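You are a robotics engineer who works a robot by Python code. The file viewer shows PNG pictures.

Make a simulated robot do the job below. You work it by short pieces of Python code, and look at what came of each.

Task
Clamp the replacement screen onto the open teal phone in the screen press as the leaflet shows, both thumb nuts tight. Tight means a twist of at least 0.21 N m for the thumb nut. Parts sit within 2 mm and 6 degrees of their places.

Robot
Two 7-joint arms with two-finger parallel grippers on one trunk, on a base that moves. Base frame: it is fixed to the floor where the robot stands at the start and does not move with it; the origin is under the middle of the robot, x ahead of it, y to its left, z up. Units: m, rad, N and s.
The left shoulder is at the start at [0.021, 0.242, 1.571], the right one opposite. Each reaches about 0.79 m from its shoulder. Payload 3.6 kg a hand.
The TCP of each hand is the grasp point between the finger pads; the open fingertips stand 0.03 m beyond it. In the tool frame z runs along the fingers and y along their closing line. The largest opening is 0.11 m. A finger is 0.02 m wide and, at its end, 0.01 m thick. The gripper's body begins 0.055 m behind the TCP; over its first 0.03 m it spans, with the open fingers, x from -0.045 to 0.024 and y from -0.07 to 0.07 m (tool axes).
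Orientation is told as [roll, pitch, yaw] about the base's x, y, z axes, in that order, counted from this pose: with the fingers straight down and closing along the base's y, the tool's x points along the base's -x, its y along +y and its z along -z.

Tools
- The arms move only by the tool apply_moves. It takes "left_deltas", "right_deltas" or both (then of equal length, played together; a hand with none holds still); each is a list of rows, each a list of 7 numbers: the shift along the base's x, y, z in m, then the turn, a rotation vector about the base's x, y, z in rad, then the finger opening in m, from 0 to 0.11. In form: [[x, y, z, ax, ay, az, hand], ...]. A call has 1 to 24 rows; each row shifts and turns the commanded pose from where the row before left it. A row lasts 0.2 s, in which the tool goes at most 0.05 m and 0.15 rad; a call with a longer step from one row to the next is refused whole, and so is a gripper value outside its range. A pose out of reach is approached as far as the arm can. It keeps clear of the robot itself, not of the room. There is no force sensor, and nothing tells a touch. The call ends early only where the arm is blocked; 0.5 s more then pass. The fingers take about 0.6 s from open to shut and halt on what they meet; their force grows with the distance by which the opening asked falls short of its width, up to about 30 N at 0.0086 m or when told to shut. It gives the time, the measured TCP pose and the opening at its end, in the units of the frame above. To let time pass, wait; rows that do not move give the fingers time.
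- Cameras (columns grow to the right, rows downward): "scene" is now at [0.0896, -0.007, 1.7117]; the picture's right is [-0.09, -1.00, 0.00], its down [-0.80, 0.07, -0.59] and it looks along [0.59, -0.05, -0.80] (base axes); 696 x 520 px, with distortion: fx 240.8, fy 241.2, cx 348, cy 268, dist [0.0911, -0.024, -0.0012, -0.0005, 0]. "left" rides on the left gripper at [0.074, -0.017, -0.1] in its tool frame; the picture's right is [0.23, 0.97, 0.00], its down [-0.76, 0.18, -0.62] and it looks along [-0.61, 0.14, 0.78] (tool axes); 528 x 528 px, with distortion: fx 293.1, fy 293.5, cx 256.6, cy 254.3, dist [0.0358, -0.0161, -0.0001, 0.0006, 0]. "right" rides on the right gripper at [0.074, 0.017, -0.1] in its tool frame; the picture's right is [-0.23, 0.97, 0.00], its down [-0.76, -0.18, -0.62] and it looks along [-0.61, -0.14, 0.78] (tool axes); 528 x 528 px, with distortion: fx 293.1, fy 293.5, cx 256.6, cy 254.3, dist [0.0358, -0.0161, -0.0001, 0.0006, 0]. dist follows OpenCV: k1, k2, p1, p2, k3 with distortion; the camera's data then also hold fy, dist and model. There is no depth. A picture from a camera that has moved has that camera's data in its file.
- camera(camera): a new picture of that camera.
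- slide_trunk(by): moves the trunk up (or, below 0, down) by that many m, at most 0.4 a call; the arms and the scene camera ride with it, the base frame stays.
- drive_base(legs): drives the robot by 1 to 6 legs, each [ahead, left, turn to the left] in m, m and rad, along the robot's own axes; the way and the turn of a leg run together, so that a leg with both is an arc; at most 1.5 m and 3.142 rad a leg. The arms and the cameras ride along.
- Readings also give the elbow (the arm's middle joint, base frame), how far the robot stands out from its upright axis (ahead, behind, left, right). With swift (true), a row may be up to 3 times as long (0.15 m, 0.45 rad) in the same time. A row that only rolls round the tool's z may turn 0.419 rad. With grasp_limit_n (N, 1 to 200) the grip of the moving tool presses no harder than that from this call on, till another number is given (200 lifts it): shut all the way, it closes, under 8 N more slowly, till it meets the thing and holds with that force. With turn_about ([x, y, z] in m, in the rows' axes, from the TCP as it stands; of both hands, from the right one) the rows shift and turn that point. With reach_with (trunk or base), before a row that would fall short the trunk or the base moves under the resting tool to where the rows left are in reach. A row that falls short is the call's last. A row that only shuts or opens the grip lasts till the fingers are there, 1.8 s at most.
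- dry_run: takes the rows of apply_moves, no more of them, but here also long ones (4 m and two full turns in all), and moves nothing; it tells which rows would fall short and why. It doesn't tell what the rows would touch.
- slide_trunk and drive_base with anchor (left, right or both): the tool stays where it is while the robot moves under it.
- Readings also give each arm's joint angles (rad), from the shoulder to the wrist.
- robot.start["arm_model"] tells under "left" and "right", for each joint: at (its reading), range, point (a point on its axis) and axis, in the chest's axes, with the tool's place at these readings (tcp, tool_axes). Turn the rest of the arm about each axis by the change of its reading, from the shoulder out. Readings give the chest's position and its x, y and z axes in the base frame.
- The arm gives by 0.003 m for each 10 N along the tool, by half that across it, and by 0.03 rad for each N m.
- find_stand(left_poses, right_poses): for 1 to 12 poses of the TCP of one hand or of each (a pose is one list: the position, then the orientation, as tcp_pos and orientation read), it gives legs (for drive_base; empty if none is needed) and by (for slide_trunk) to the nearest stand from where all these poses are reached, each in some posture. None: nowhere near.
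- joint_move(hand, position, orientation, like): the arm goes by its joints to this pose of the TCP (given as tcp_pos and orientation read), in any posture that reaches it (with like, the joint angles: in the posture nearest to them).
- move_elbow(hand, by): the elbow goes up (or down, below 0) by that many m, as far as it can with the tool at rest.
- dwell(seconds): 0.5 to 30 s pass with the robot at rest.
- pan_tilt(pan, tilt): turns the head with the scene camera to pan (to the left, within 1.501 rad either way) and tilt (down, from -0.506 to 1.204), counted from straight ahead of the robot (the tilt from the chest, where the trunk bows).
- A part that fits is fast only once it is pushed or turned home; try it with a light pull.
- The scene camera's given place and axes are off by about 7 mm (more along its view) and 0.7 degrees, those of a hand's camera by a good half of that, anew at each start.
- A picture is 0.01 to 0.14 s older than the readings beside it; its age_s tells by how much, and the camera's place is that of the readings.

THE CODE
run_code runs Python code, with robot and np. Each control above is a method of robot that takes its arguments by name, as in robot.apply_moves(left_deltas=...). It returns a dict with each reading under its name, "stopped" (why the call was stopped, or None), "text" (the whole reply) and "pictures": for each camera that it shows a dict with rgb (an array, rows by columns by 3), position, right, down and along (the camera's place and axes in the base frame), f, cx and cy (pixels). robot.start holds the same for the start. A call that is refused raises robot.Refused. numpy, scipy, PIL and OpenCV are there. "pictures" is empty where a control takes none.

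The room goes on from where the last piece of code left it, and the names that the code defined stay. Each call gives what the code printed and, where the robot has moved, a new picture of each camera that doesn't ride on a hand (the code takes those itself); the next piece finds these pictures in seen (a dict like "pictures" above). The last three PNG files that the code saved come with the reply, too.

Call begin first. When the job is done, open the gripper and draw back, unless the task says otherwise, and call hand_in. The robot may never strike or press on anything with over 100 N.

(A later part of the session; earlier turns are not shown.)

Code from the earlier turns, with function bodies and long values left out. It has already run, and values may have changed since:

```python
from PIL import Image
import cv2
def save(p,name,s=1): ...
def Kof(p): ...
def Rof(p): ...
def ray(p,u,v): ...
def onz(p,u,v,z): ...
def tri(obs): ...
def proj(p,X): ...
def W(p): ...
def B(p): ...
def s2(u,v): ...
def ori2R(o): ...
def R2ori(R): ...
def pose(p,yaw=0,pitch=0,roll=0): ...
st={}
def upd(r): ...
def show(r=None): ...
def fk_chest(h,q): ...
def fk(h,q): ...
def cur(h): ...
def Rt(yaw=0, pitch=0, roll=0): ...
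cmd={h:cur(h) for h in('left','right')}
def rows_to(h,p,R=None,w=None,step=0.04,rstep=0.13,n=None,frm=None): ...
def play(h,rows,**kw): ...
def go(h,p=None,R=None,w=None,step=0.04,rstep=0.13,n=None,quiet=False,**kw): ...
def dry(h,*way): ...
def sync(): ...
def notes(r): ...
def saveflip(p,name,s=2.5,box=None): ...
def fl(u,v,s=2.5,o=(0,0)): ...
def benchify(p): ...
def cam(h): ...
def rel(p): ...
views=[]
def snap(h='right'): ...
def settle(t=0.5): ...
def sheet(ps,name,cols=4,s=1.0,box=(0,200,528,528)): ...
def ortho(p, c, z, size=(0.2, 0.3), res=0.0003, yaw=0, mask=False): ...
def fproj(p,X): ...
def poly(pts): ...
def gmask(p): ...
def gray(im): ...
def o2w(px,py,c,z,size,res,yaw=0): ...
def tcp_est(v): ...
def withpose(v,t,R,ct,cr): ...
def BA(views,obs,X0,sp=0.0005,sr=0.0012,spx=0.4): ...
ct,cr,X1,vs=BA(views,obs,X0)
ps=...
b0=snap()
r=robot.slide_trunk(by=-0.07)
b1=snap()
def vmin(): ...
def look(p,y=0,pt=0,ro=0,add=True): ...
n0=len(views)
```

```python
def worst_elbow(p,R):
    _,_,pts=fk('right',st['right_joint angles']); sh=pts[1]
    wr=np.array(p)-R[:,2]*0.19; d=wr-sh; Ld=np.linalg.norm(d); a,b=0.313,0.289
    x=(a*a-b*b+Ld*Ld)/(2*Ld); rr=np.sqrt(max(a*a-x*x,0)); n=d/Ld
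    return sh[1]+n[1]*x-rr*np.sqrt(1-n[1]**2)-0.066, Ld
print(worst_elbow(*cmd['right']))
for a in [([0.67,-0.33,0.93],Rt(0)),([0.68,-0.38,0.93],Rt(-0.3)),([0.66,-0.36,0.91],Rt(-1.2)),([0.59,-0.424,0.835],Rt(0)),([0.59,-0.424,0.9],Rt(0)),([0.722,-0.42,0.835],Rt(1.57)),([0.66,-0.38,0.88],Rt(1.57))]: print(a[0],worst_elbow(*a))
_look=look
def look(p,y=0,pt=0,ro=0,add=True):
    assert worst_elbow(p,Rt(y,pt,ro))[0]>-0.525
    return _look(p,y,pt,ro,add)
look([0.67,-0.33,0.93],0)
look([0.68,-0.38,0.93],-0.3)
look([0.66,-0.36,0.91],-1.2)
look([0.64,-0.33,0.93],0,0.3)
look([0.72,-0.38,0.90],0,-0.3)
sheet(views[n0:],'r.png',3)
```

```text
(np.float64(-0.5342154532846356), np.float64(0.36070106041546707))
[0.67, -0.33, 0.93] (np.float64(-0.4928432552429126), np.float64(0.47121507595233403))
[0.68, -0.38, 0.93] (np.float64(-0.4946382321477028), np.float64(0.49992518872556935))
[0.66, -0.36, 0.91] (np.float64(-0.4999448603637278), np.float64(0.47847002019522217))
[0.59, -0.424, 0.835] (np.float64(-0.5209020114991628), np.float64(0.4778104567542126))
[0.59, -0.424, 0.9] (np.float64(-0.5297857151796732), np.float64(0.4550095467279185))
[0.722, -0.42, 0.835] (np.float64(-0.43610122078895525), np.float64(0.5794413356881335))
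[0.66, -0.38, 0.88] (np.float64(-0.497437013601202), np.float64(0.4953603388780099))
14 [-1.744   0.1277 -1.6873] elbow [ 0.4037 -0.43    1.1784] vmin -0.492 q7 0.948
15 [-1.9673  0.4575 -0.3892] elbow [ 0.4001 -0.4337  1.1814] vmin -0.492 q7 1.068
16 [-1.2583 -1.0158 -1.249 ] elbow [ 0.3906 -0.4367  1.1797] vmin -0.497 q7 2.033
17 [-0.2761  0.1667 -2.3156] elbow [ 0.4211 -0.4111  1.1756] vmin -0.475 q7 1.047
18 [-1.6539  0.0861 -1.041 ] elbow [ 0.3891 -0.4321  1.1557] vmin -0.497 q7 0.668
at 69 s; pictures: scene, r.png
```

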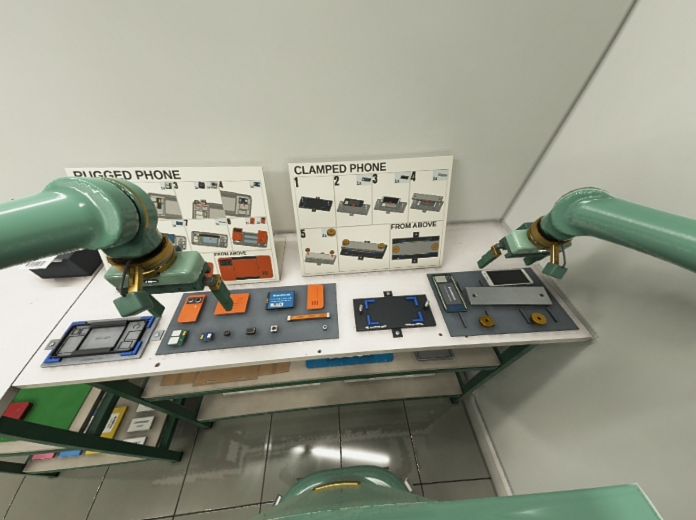

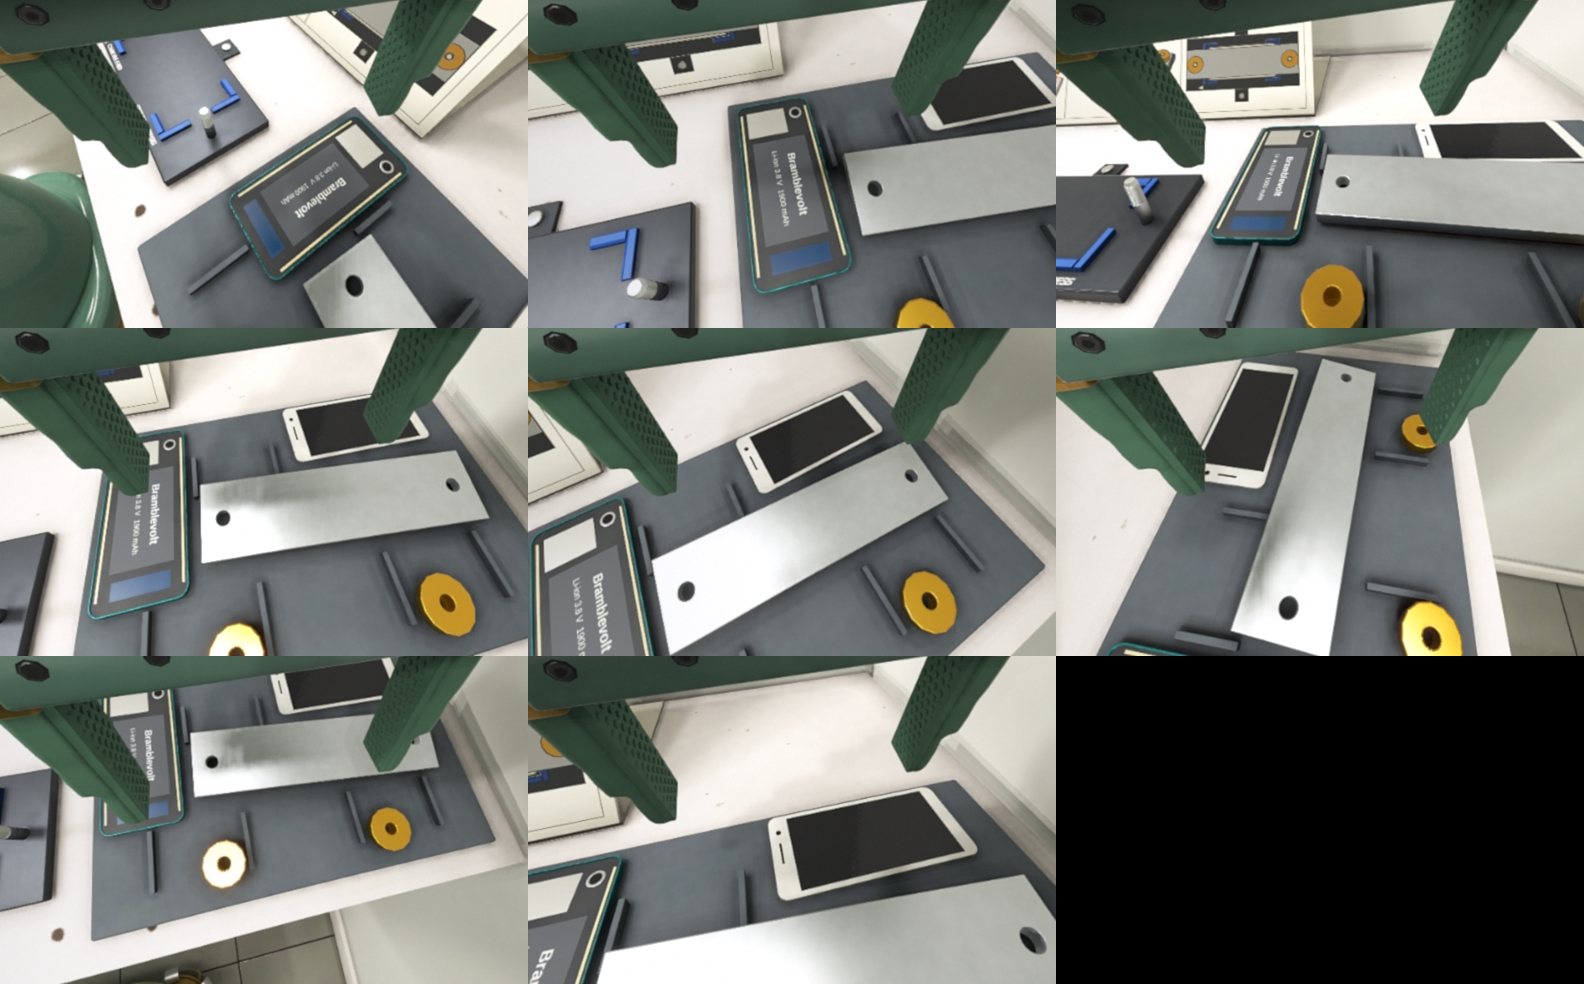

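```python
def calv(v): return withpose(v,*v['est'],ct,cr)
vs=[calv(v) for v in views]
def patch(v,X,half,res=0.00025):
    im,m=ortho(v,X[:2],X[2],(2*half,2*half),res,mask=True)
    return gray(im),m.all()
def pxres(v,X):
    a=fproj(v,np.array([X,X+[0.001,0,0],X+[0,0.001,0]])); J=np.array([a[1]-a[0],a[2]-a[0]]); return np.linalg.svd(J)[1][1]
def sweep(i,uv,zs=np.arange(0.798,0.84,0.001),half=0.006):
    best=[]
    for z in zs:
        X=onz(vs[i],*uv,z); ref,_=patch(vs[i],X,half,0.0005); ref=(ref-ref.mean())/(ref.std()+1e-3); sc=[]
        for j,v in enumerate(vs):
            if j==i: continue
            p,ok=patch(v,X,half,0.0005)
            if ok: sc.append(np.mean(ref*(p-p.mean())/(p.std()+1e-3)))
        best.append(np.mean(sc) if sc else -1)
    k=int(np.argmax(best)); return onz(vs[i],*uv,zs[k]),best[k]
def sub(m):
    y,x=np.unravel_index(m.argmax(),m.shape)
    if y in(0,m.shape[0]-1) or x in(0,m.shape[1]-1): return None
    dy=0.5*(m[y-1,x]-m[y+1,x])/(m[y-1,x]-2*m[y,x]+m[y+1,x]); dx=0.5*(m[y,x-1]-m[y,x+1])/(m[y,x-1]-2*m[y,x]+m[y,x+1])
    return x+dx-(m.shape[1]-1)/2,y+dy-(m.shape[0]-1)/2,m[y,x]
def track(k,X,vs,half=0.005,srch=0.003,thr=0.8,res=0.00025):
    cand=[(pxres(v,X),j) for j,v in enumerate(vs) if patch(v,X,half+0.001,0.001)[1] and pxres(v,X)>0.55]
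    if len(cand)<3: return []
    cand.sort(reverse=True); j0=cand[0][1]; ref=cv2.GaussianBlur(patch(vs[j0],X,half)[0],(0,0),1.5); out=[]
    for _,j in cand:
        p=cv2.GaussianBlur(patch(vs[j],X,half+srch)[0],(0,0),1.0); s=sub(cv2.matchTemplate(p,ref,cv2.TM_CCOEFF_NORMED))
        if s and s[2]>thr: out.append((k,j,fproj(vs[j],X+[-s[1]*res,-s[0]*res,0])[0]))
    return out if len(out)>=3 else []
LM=dict(X1)
for k,(a,b) in dict(c1=(325,624),c2=(400,625),c3=(440,625),s1=(615,628),s2=(680,628),s3=(745,629)).items(): LM[k]=o2w(a,b,(0.66,-0.13),X1['tri'][2],(0.26,0.42),0.0003)
def f3(u,v): return fl(u,v,3,(0,200))
for k,uv in dict(ring=(778,344),B=(768,450),t=(793,578),mah=(752,602),li=(728,445),bl1=(720,690),bl2=(852,662),sh=(668,406),ear=(1087,316),fc=(1070,281),dc=(1138,370),dc2=(1400,320)).items():
    LM[k],sc=sweep(0,f3(*uv)); print(k,LM[k],round(sc,2))
for it in range(2):
    obs=[o for k in LM for o in track(k,LM[k],vs)]
    keep={k:LM[k] for k in LM if any(o[0]==k for o in obs)}
    ct,cr,X2,vs=BA(views,obs,keep); LM.update(X2); print(len(obs))
for k in X2: print(k,X2[k],sum(o[0]==k for o in obs))
```

```text
ring [ 0.739  -0.2606  0.813 ] 0.69
B [ 0.7027 -0.25    0.813 ] 0.77
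t [ 0.6638 -0.2495  0.813 ] 0.81
mah [ 0.6602 -0.2371  0.813 ] 0.77
li [ 0.7072 -0.2382  0.813 ] 0.68
bl1 [ 0.6406 -0.2251  0.814 ] 0.69
bl2 [ 0.6393 -0.2604  0.813 ] 0.48
sh [ 0.7241 -0.2217  0.814 ] 0.78
ear [ 0.7286 -0.3691  0.808 ] 0.72
fc [ 0.7438 -0.3693  0.808 ] 0.78
dc [ 0.705  -0.3768  0.808 ] 0.8
dc2 [ 0.7057 -0.4789  0.802 ] 0.79
mount [-3.0829 -2.218   0.7581] [ 0.0097 -0.0039 -0.0046] sd [0.4794 0.4153 1.0027 1.3908 1.9412 1.3094] px rms 0.26142253799935783 pose rms [0.4911 0.3047 0.1999 0.2802 0.2978 0.3259]
186
mount [-3.0158 -2.2774  0.9205] [ 0.0097 -0.0044 -0.0051] sd [0.4649 0.4046 0.9996 1.3226 1.8537 1.3178] px rms 0.20099169794538752 pose rms [0.5156 0.2902 0.2083 0.2572 0.3233 0.4091]
192
far [ 0.7013 -0.0798  0.8061] 12
near [ 0.585  -0.08    0.8064] 8
tri [ 0.6027 -0.0069  0.8095] 7
stain [ 0.5716 -0.1843  0.8002] 7
c1 [ 0.6026 -0.0186  0.8097] 8
c2 [ 0.6023 -0.041   0.8099] 9
c3 [ 0.6023 -0.0532  0.8094] 9
s1 [ 0.6017 -0.1047  0.81  ] 10
s2 [ 0.6016 -0.1243  0.8101] 9
s3 [ 0.6005 -0.1443  0.81  ] 7
ring [ 0.7388 -0.2617  0.8109] 9
B [ 0.7028 -0.2514  0.8109] 12
t [ 0.6632 -0.249   0.811 ] 12
mah [ 0.6593 -0.2368  0.8111] 12
li [ 0.7061 -0.2394  0.8108] 10
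bl1 [ 0.6416 -0.2249  0.811 ] 11
bl2 [ 0.6394 -0.2599  0.8119] 3
sh [ 0.7232 -0.2229  0.811 ] 9
ear [ 0.7282 -0.3692  0.8077] 9
fc [ 0.7429 -0.3693  0.8078] 5
dc [ 0.7043 -0.3767  0.8085] 9
dc2 [ 0.7022 -0.4733  0.8088] 5
at 69 s; pictures: none, as the robot has not moved
```

```python
go('right',[0.72,-0.30,0.95],Rt(0,-0.3),quiet=True)
go('right',[0.76,-0.38,0.95],Rt(0,-0.3),quiet=True)
fv=[]
for w in (0.11,0.07,0.035,0.0):
    go('right',w=w,quiet=True); settle(); v=snap(); fv.append(v); print(w,v['w'])
go('right',w=0.11,quiet=True)
def tproj(v,Xt):
    q=withpose(v,np.zeros(3),np.eye(3),ct,cr); return fproj(q,np.array(Xt,float))
from PIL import ImageDraw
def annot(v,pts,box,s,col='red',r=2):
    im=Image.fromarray(v['rgb'][::-1,::-1].copy()).crop(box); im=im.resize((im.width*s,im.height*s),Image.BICUBIC); d=ImageDraw.Draw(im)
    for u,vv in pts:
        x=((527-u)-box[0]+.5)*s-.5;y=((527-vv)-box[1]+.5)*s-.5; d.ellipse((x-r,y-r,x+r,y+r),fill=col)
    return im
box=(80,240,430,390);ims=[]
for v in fv:
    w=v['w']/2
    ims.append(np.array(annot(v,tproj(v,[[sx*0.01,sy*w,0.03] for sx in(-1,1) for sy in(-1,1)]+[[sx*0.01,sy*w,0.0] for sx in(-1,1) for sy in(-1,1)]),box,4)))
Image.fromarray(np.vstack(ims[:2])).save('r.png');Image.fromarray(np.vstack(ims[2:])).save('r2.png')
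```

```text
0.11 0.11
0.07 0.0698
0.035 0.0347
0.0 0.0
at 77 s; pictures: scene, r.png, r2.png
```

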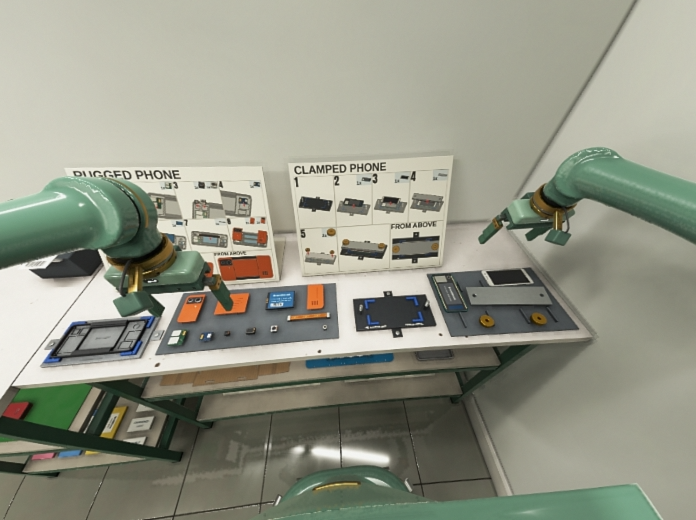

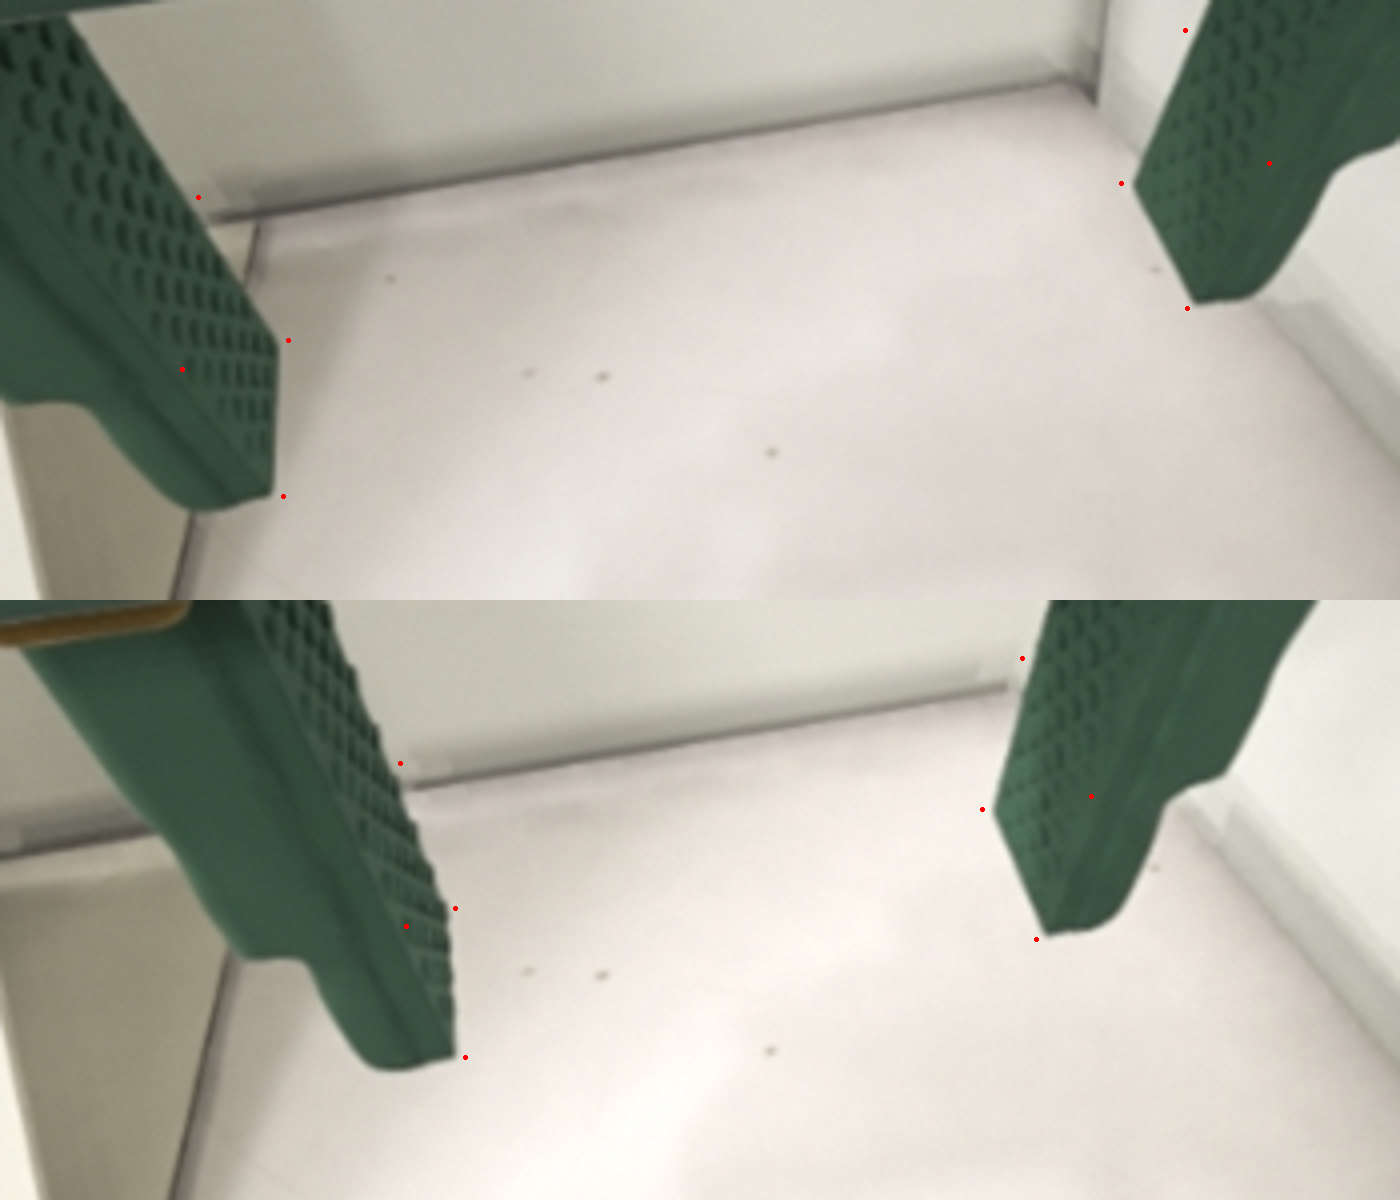

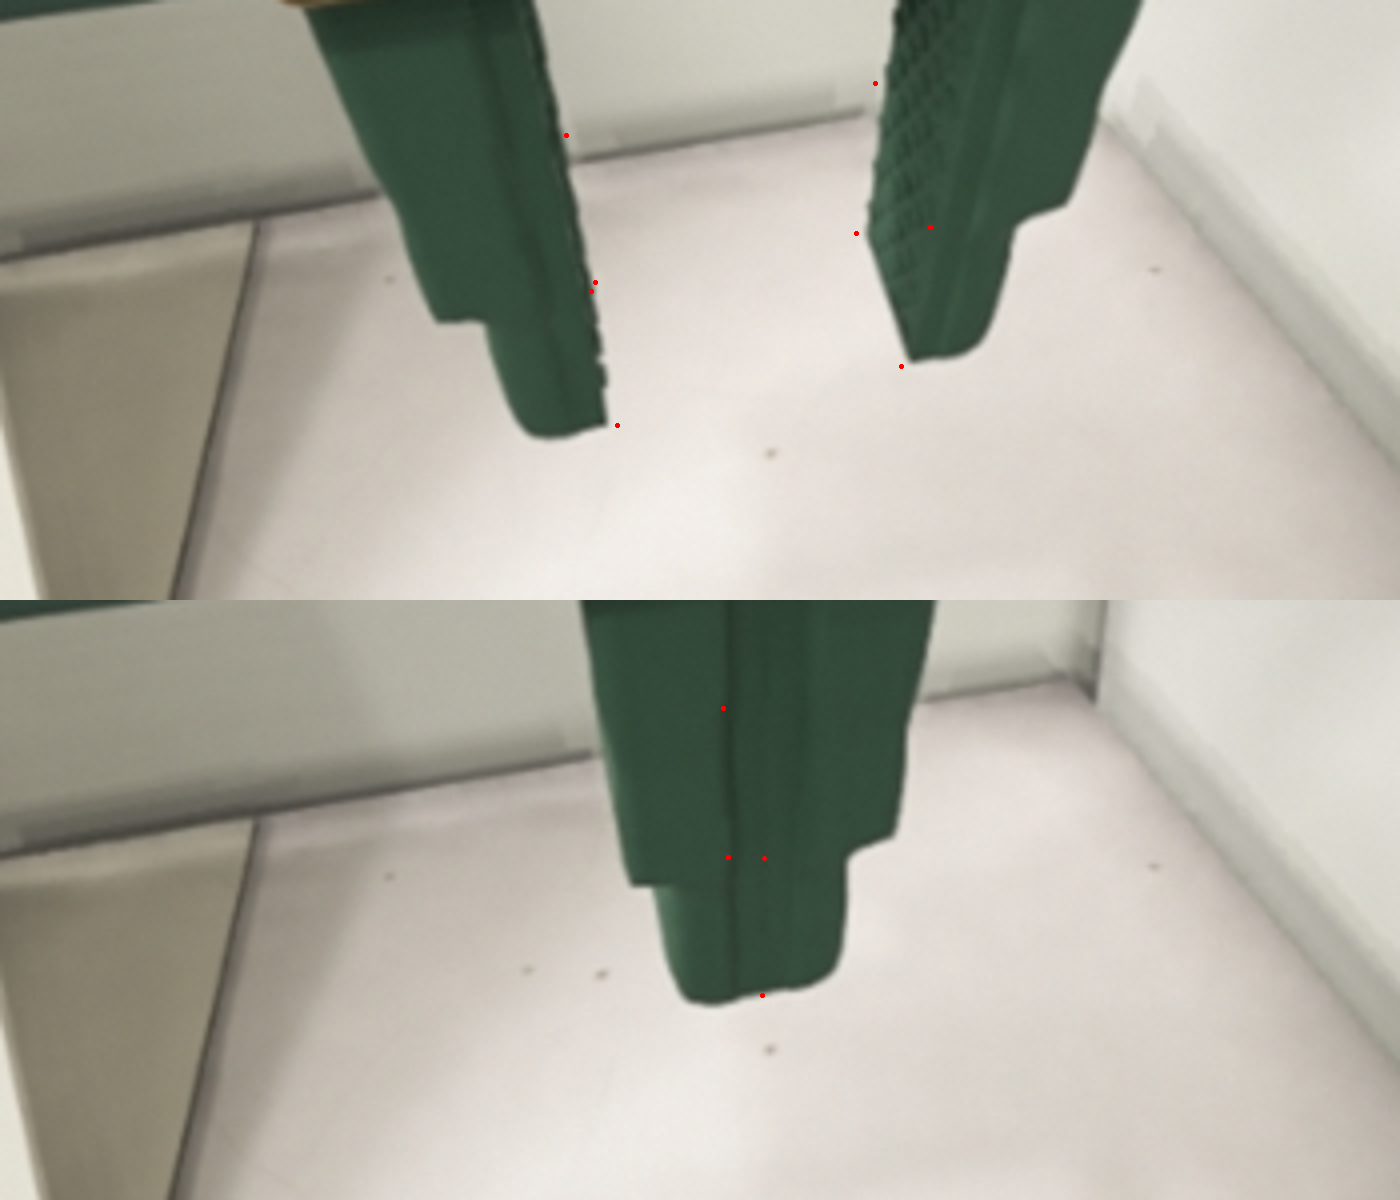

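```python
def ogrid(v,c,z,size,res,yaw=0,step=0.01,marks=()):
    im=Image.fromarray(ortho(v,c,z,size,res,yaw)); d=ImageDraw.Draw(im,'RGBA'); nw,nh=im.size
    def px(p):
        dx=np.array(p[:2])-c; cs,sn=np.cos(yaw),np.sin(yaw); a=cs*dx[0]+sn*dx[1]; b=-sn*dx[0]+cs*dx[1]
        return ((nw-1)/2-b/res,(nh-1)/2-a/res)
    if step and yaw==0:
        for u in np.arange(np.ceil((c[0]-size[0]/2)/step)*step,c[0]+size[0]/2,step):
            y=px((u,c[1]))[1]; d.line((0,y,nw,y),fill=(255,0,0,60)); d.text((2,y-11),'%.0f'%(u*1000),fill=(255,0,0,255))
        for w in np.arange(np.ceil((c[1]-size[1]/2)/step)*step,c[1]+size[1]/2,step):
            x=px((c[0],w))[0]; d.line((x,0,x,nh),fill=(255,0,0,60)); d.text((x+2,2),'%.0f'%(w*1000),fill=(255,0,0,255))
    for m in marks:
        m=np.atleast_2d(m)
        if len(m)==1: x,y=px(m[0]); d.line((x-6,y,x+6,y),fill=(255,0,255,255)); d.line((x,y-6,x,y+6),fill=(255,0,255,255))
        else: d.line([px(q) for q in m],fill=(255,0,255,255))
    return np.array(im)
Image.fromarray(np.hstack([ogrid(vs[i],(0.69,-0.245),0.811,(0.15,0.09),0.00017) for i in (12,11,0)])).save('r.png')
Image.fromarray(np.vstack([ogrid(vs[i],(0.728,-0.422),0.808,(0.09,0.16),0.00015) for i in (18,15)])).save('r2.png')
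Image.fromarray(np.vstack([ogrid(vs[i],(0.643,-0.08),0.814,(0.1,0.22),0.00016) for i in (6,9)])).save('r3.png')
```

```text
at 77 s; pictures: r.png, r2.png, r3.png
```

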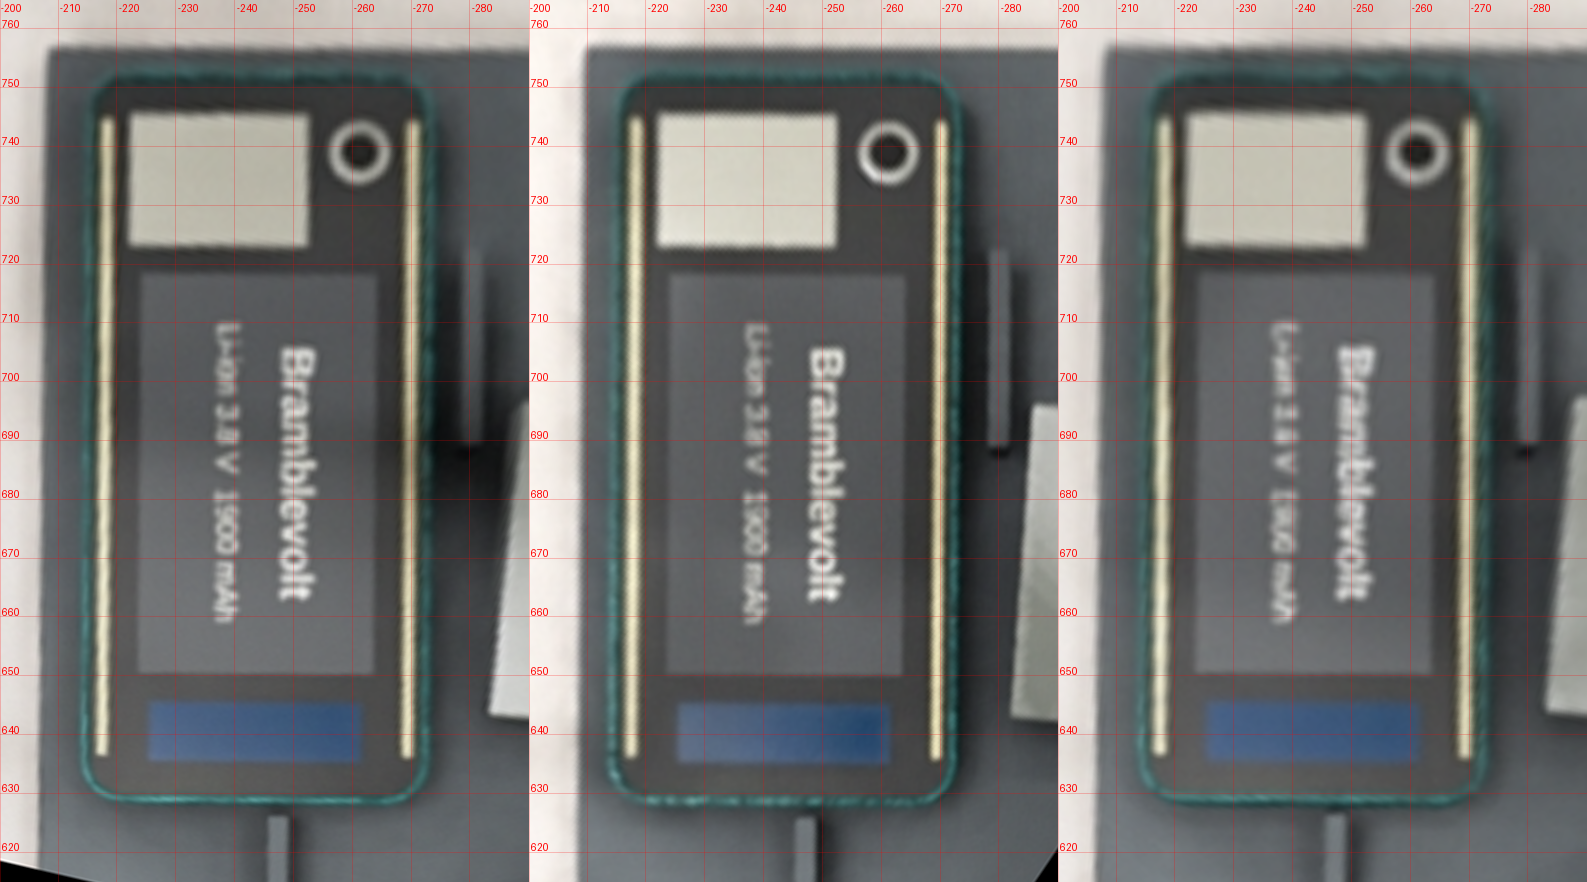

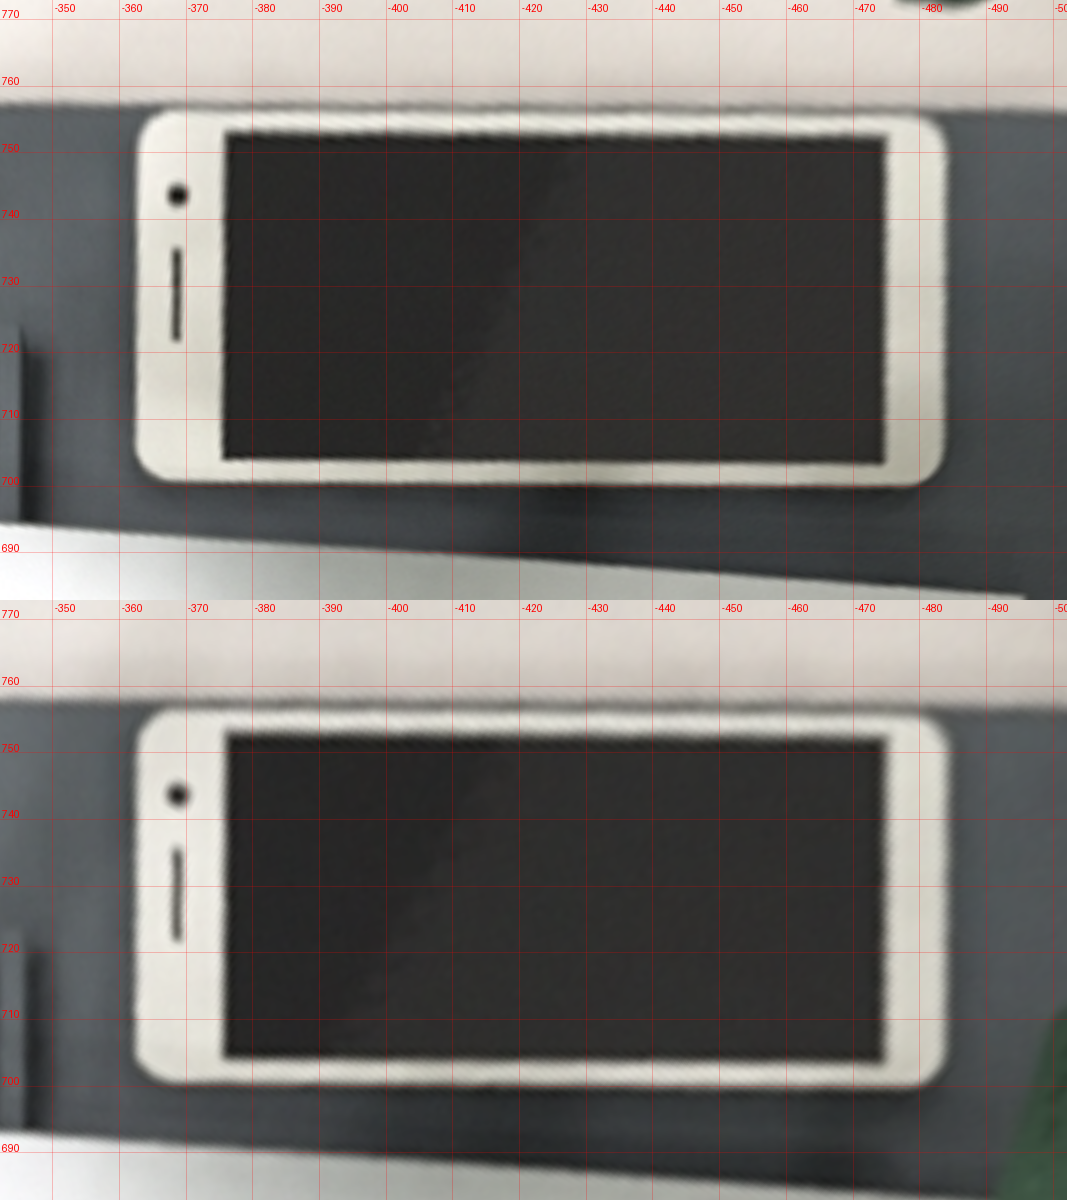

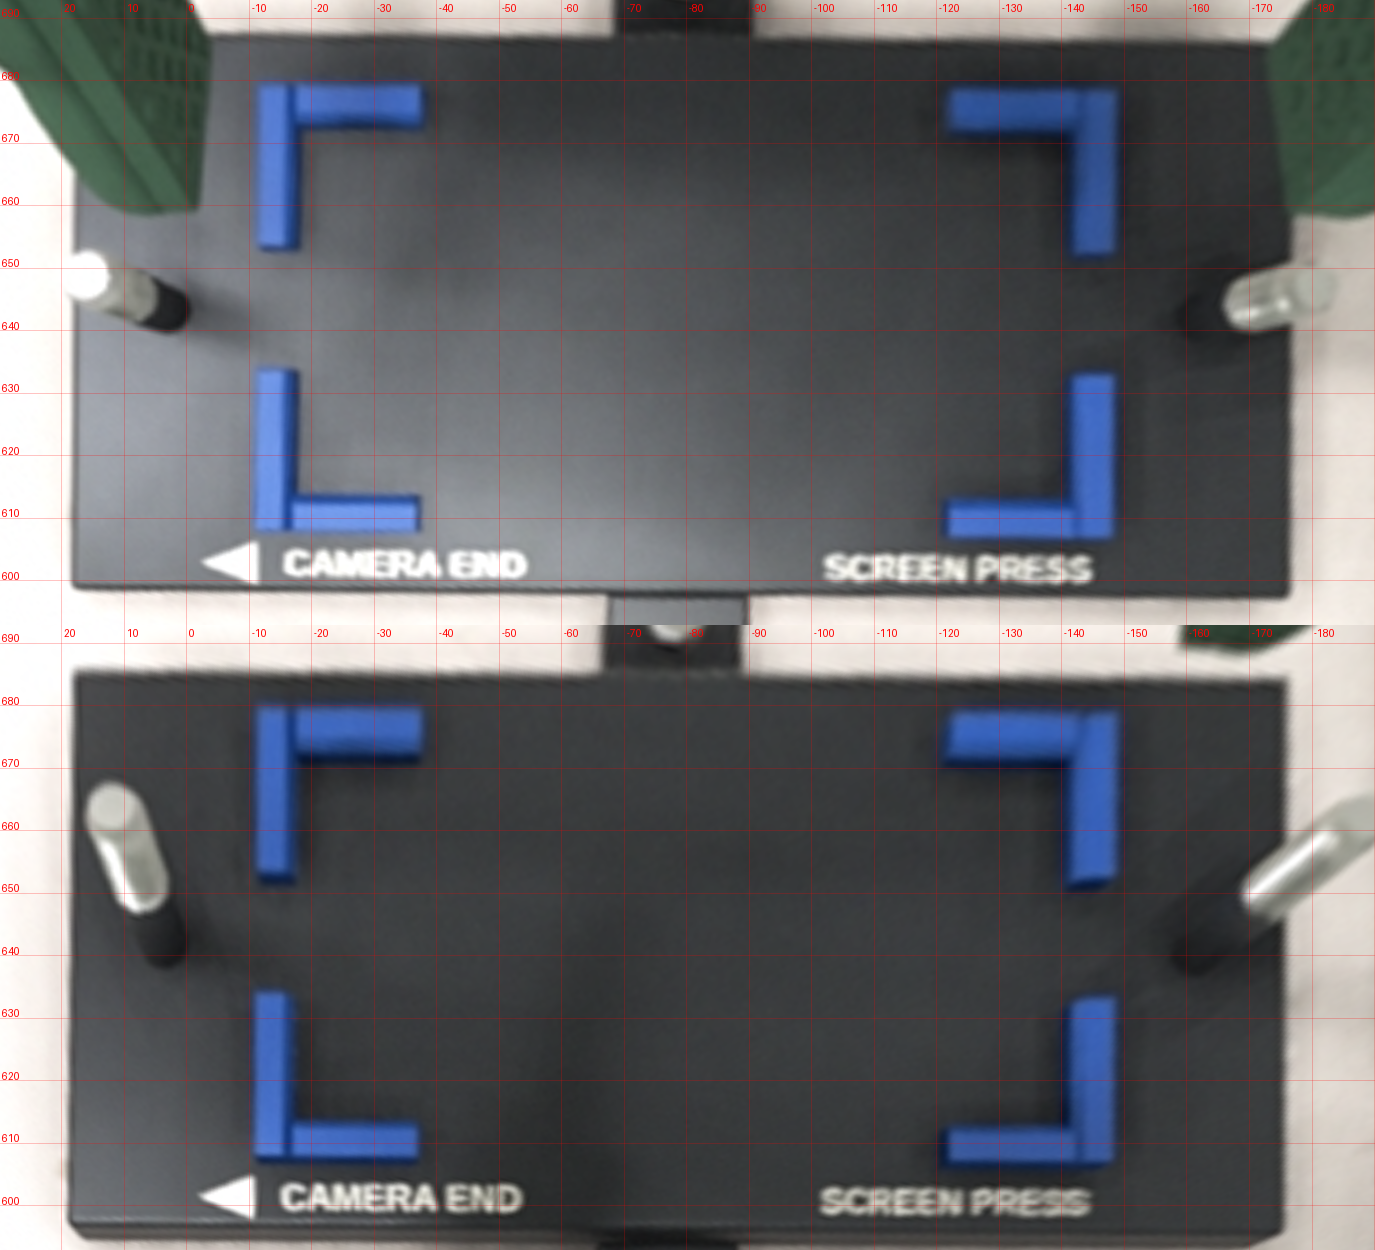

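```python
for k,(i,uv) in dict(barcorner1=(0,f3(892,441)),barcorner2=(0,f3(927,625)),hole1=(0,f3(958,521)),hole2=(0,f3(1508,441)),nut1=(0,f3(1055,832)),nut2=(0,f3(1527,712)),matcorner=(0,f3(616,329)),ribend=(0,f3(850,935))).items():
    print(k,*sweep(i,uv,np.arange(0.798,0.83,0.0005),0.006))
v=views[13]; saveflip(v,'r.png',5,(130,310,450,528))
saveflip(views[11],'r2.png',6,(170,330,430,528))
```

```text
barcorner1 [ 0.6921 -0.2863  0.8235] 0.90647167
barcorner2 [ 0.6429 -0.2822  0.817 ] 0.96976745
hole1 [ 0.6663 -0.2984  0.8205] 0.95685947
hole2 [ 0.6539 -0.4658  0.821 ] 0.9795663
nut1 [ 0.5937 -0.2968  0.8205] 0.9556864
nut2 [ 0.5912 -0.4202  0.8205] 0.98336744
matcorner [ 0.763  -0.2077  0.802 ] 0.96246815
ribend [ 0.5865 -0.2467  0.8125] 0.61099404
at 77 s; pictures: r.png, r2.png
```

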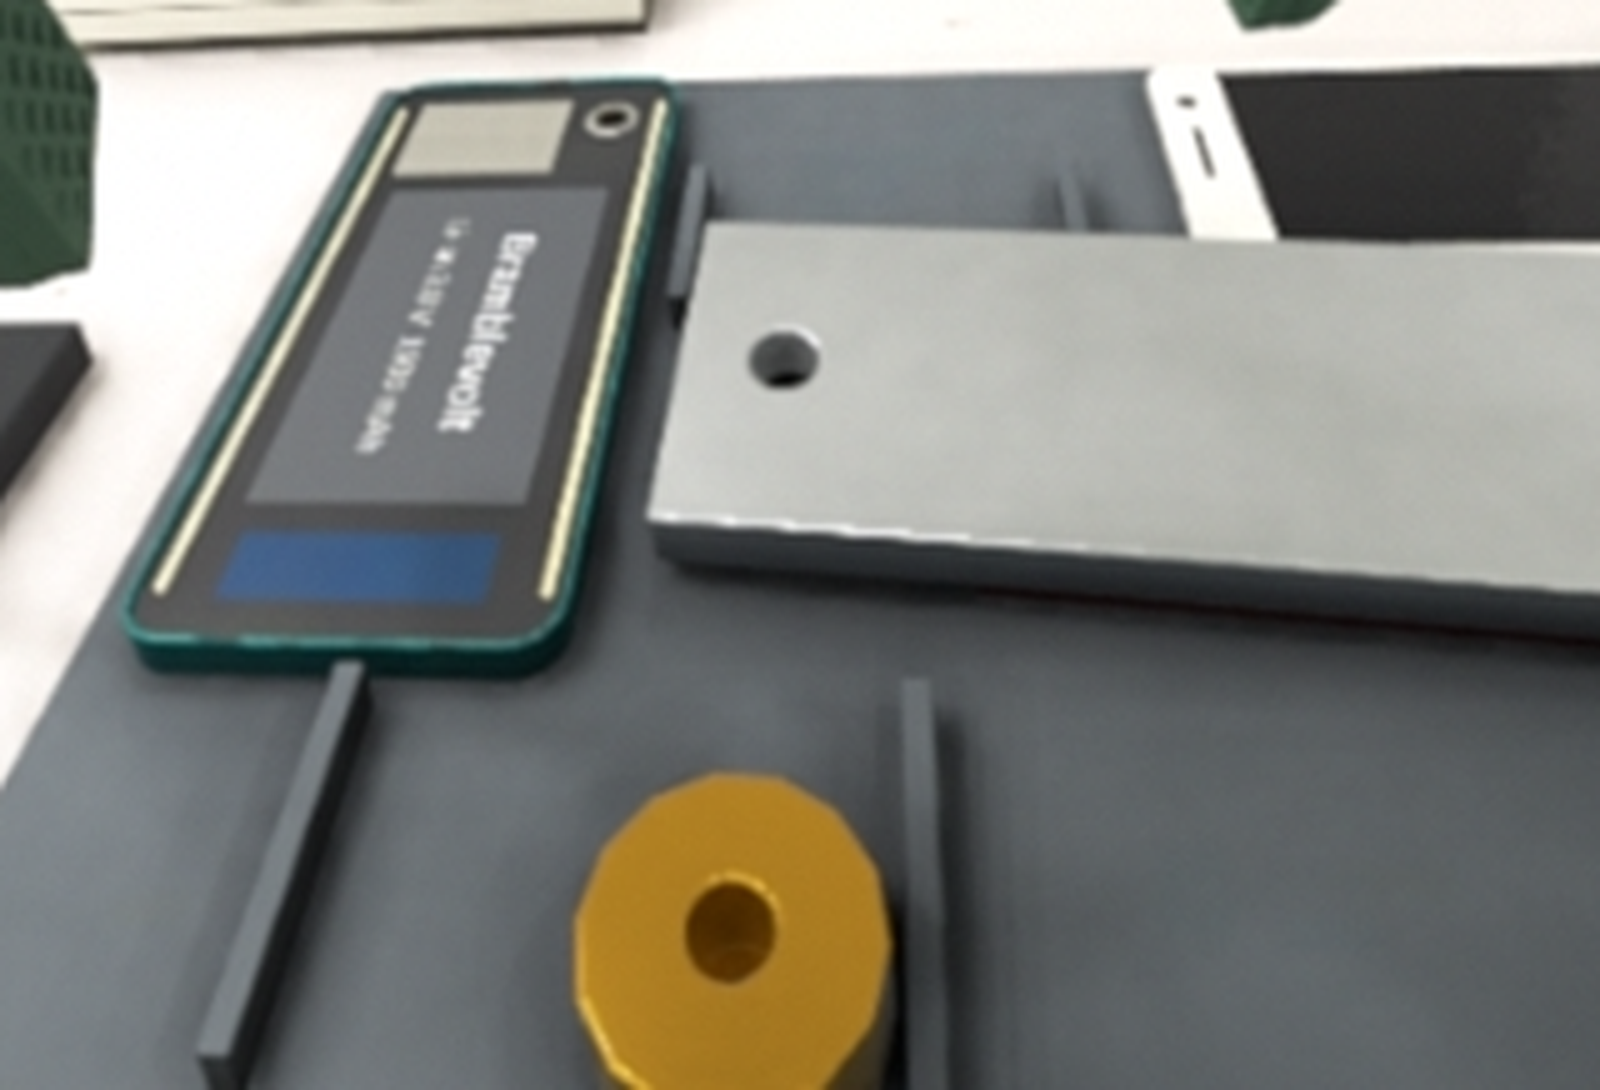

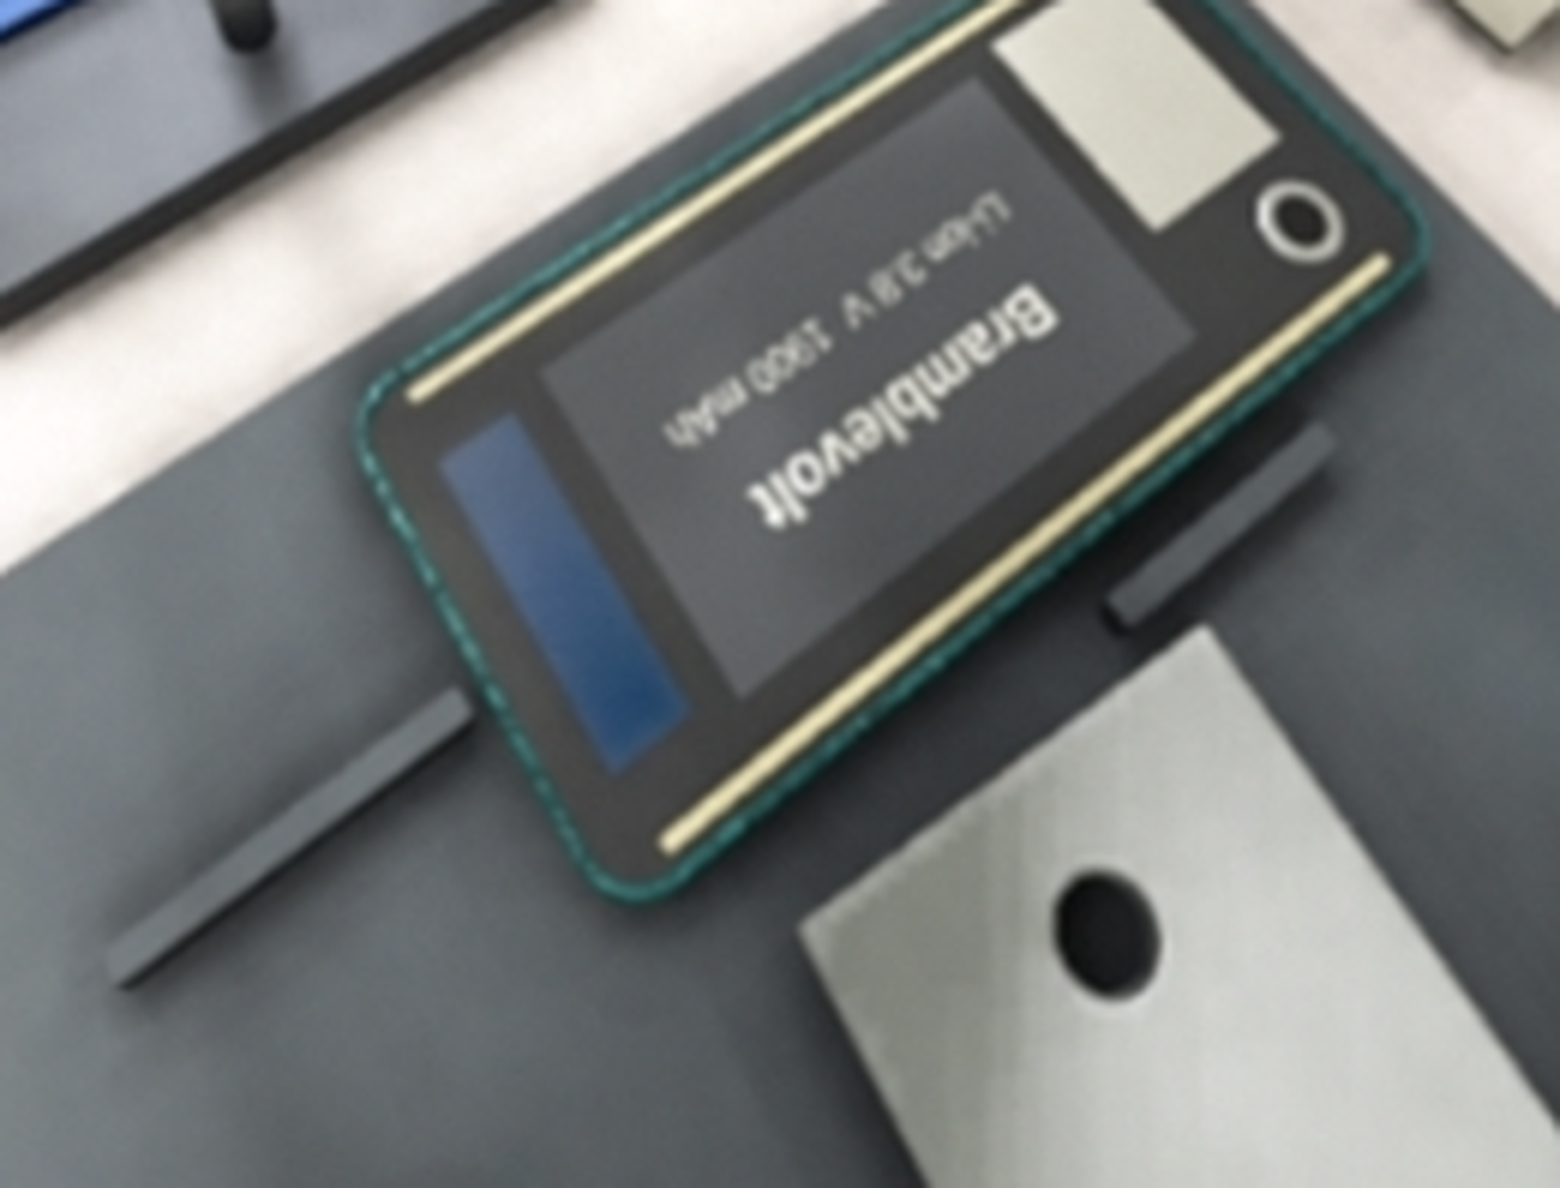

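```python
a=lambda u,v:(vs[13],*fl(u,v,5,(130,310)))
b=lambda u,v:(vs[11],*fl(u,v,6,(170,330)))
print('rib near end top',tri([a(679,299),b(1117,606)]))
print('rib far end top',tri([a(699,167),b(1327,433)]))
print('front rib near',tri([a(217,1056),b(117,973)]))
print('front rib far',tri([a(349,664),b(466,702)]))
print('bar c1',tri([a(706,225),b(1206,625)]))
print('bar c2',tri([a(647,520),b(800,928)]))
print('hole',tri([a(784,360),b(1106,933)]))
print('strip end',tri([a(160,593),b(410,397)]),tri([a(546,599),b(663,850)]))
def zat(v,uv,u0):  # height at which the ray crosses the plane u=u0
    o,d=ray(v,*uv); return o+d*(u0-o[0])/d[0]
for n,pt,u0 in [('phone rim top',(260,638),0.6283),('phone bottom',(260,675),0.6283)]: print(n,zat(vs[13],fl(*pt,5,(130,310)),u0))
c2=tri([a(647,520),b(800,928)])[0]
print('bar bottom corner',zat(vs[13],fl(660,562,5,(130,310)),c2[0]))
Image.fromarray(np.vstack([ogrid(vs[i],(0.64,-0.375),0.821,(0.14,0.25),0.00018) for i in (17,14)])).save('r.png')
```

```text
rib near end top (array([ 0.6897, -0.2797,  0.8106]), [0.0003, 0.0003])
rib far end top (array([ 0.7219, -0.28  ,  0.812 ]), [0.0, 0.0])
front rib near (array([ 0.5862, -0.2474,  0.8114]), [0.0003, 0.0003])
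front rib far (array([ 0.6258, -0.2474,  0.8124]), [0.0002, 0.0002])
bar c1 (array([ 0.6916, -0.2856,  0.8235]), [0.0002, 0.0002])
bar c2 (array([ 0.6426, -0.2821,  0.8168]), [0.0001, 0.0001])
hole (array([ 0.6659, -0.2987,  0.8206]), [0.0001, 0.0001])
strip end (array([ 0.6365, -0.2175,  0.8108]), [0.0001, 0.0001]) (array([ 0.6357, -0.2694,  0.8112]), [0.0001, 0.0001])
phone rim top [ 0.6283 -0.2351  0.8133]
phone bottom [ 0.6283 -0.2336  0.8068]
bar bottom corner [ 0.6426 -0.2828  0.8095]
at 77 s; pictures: r.png
```

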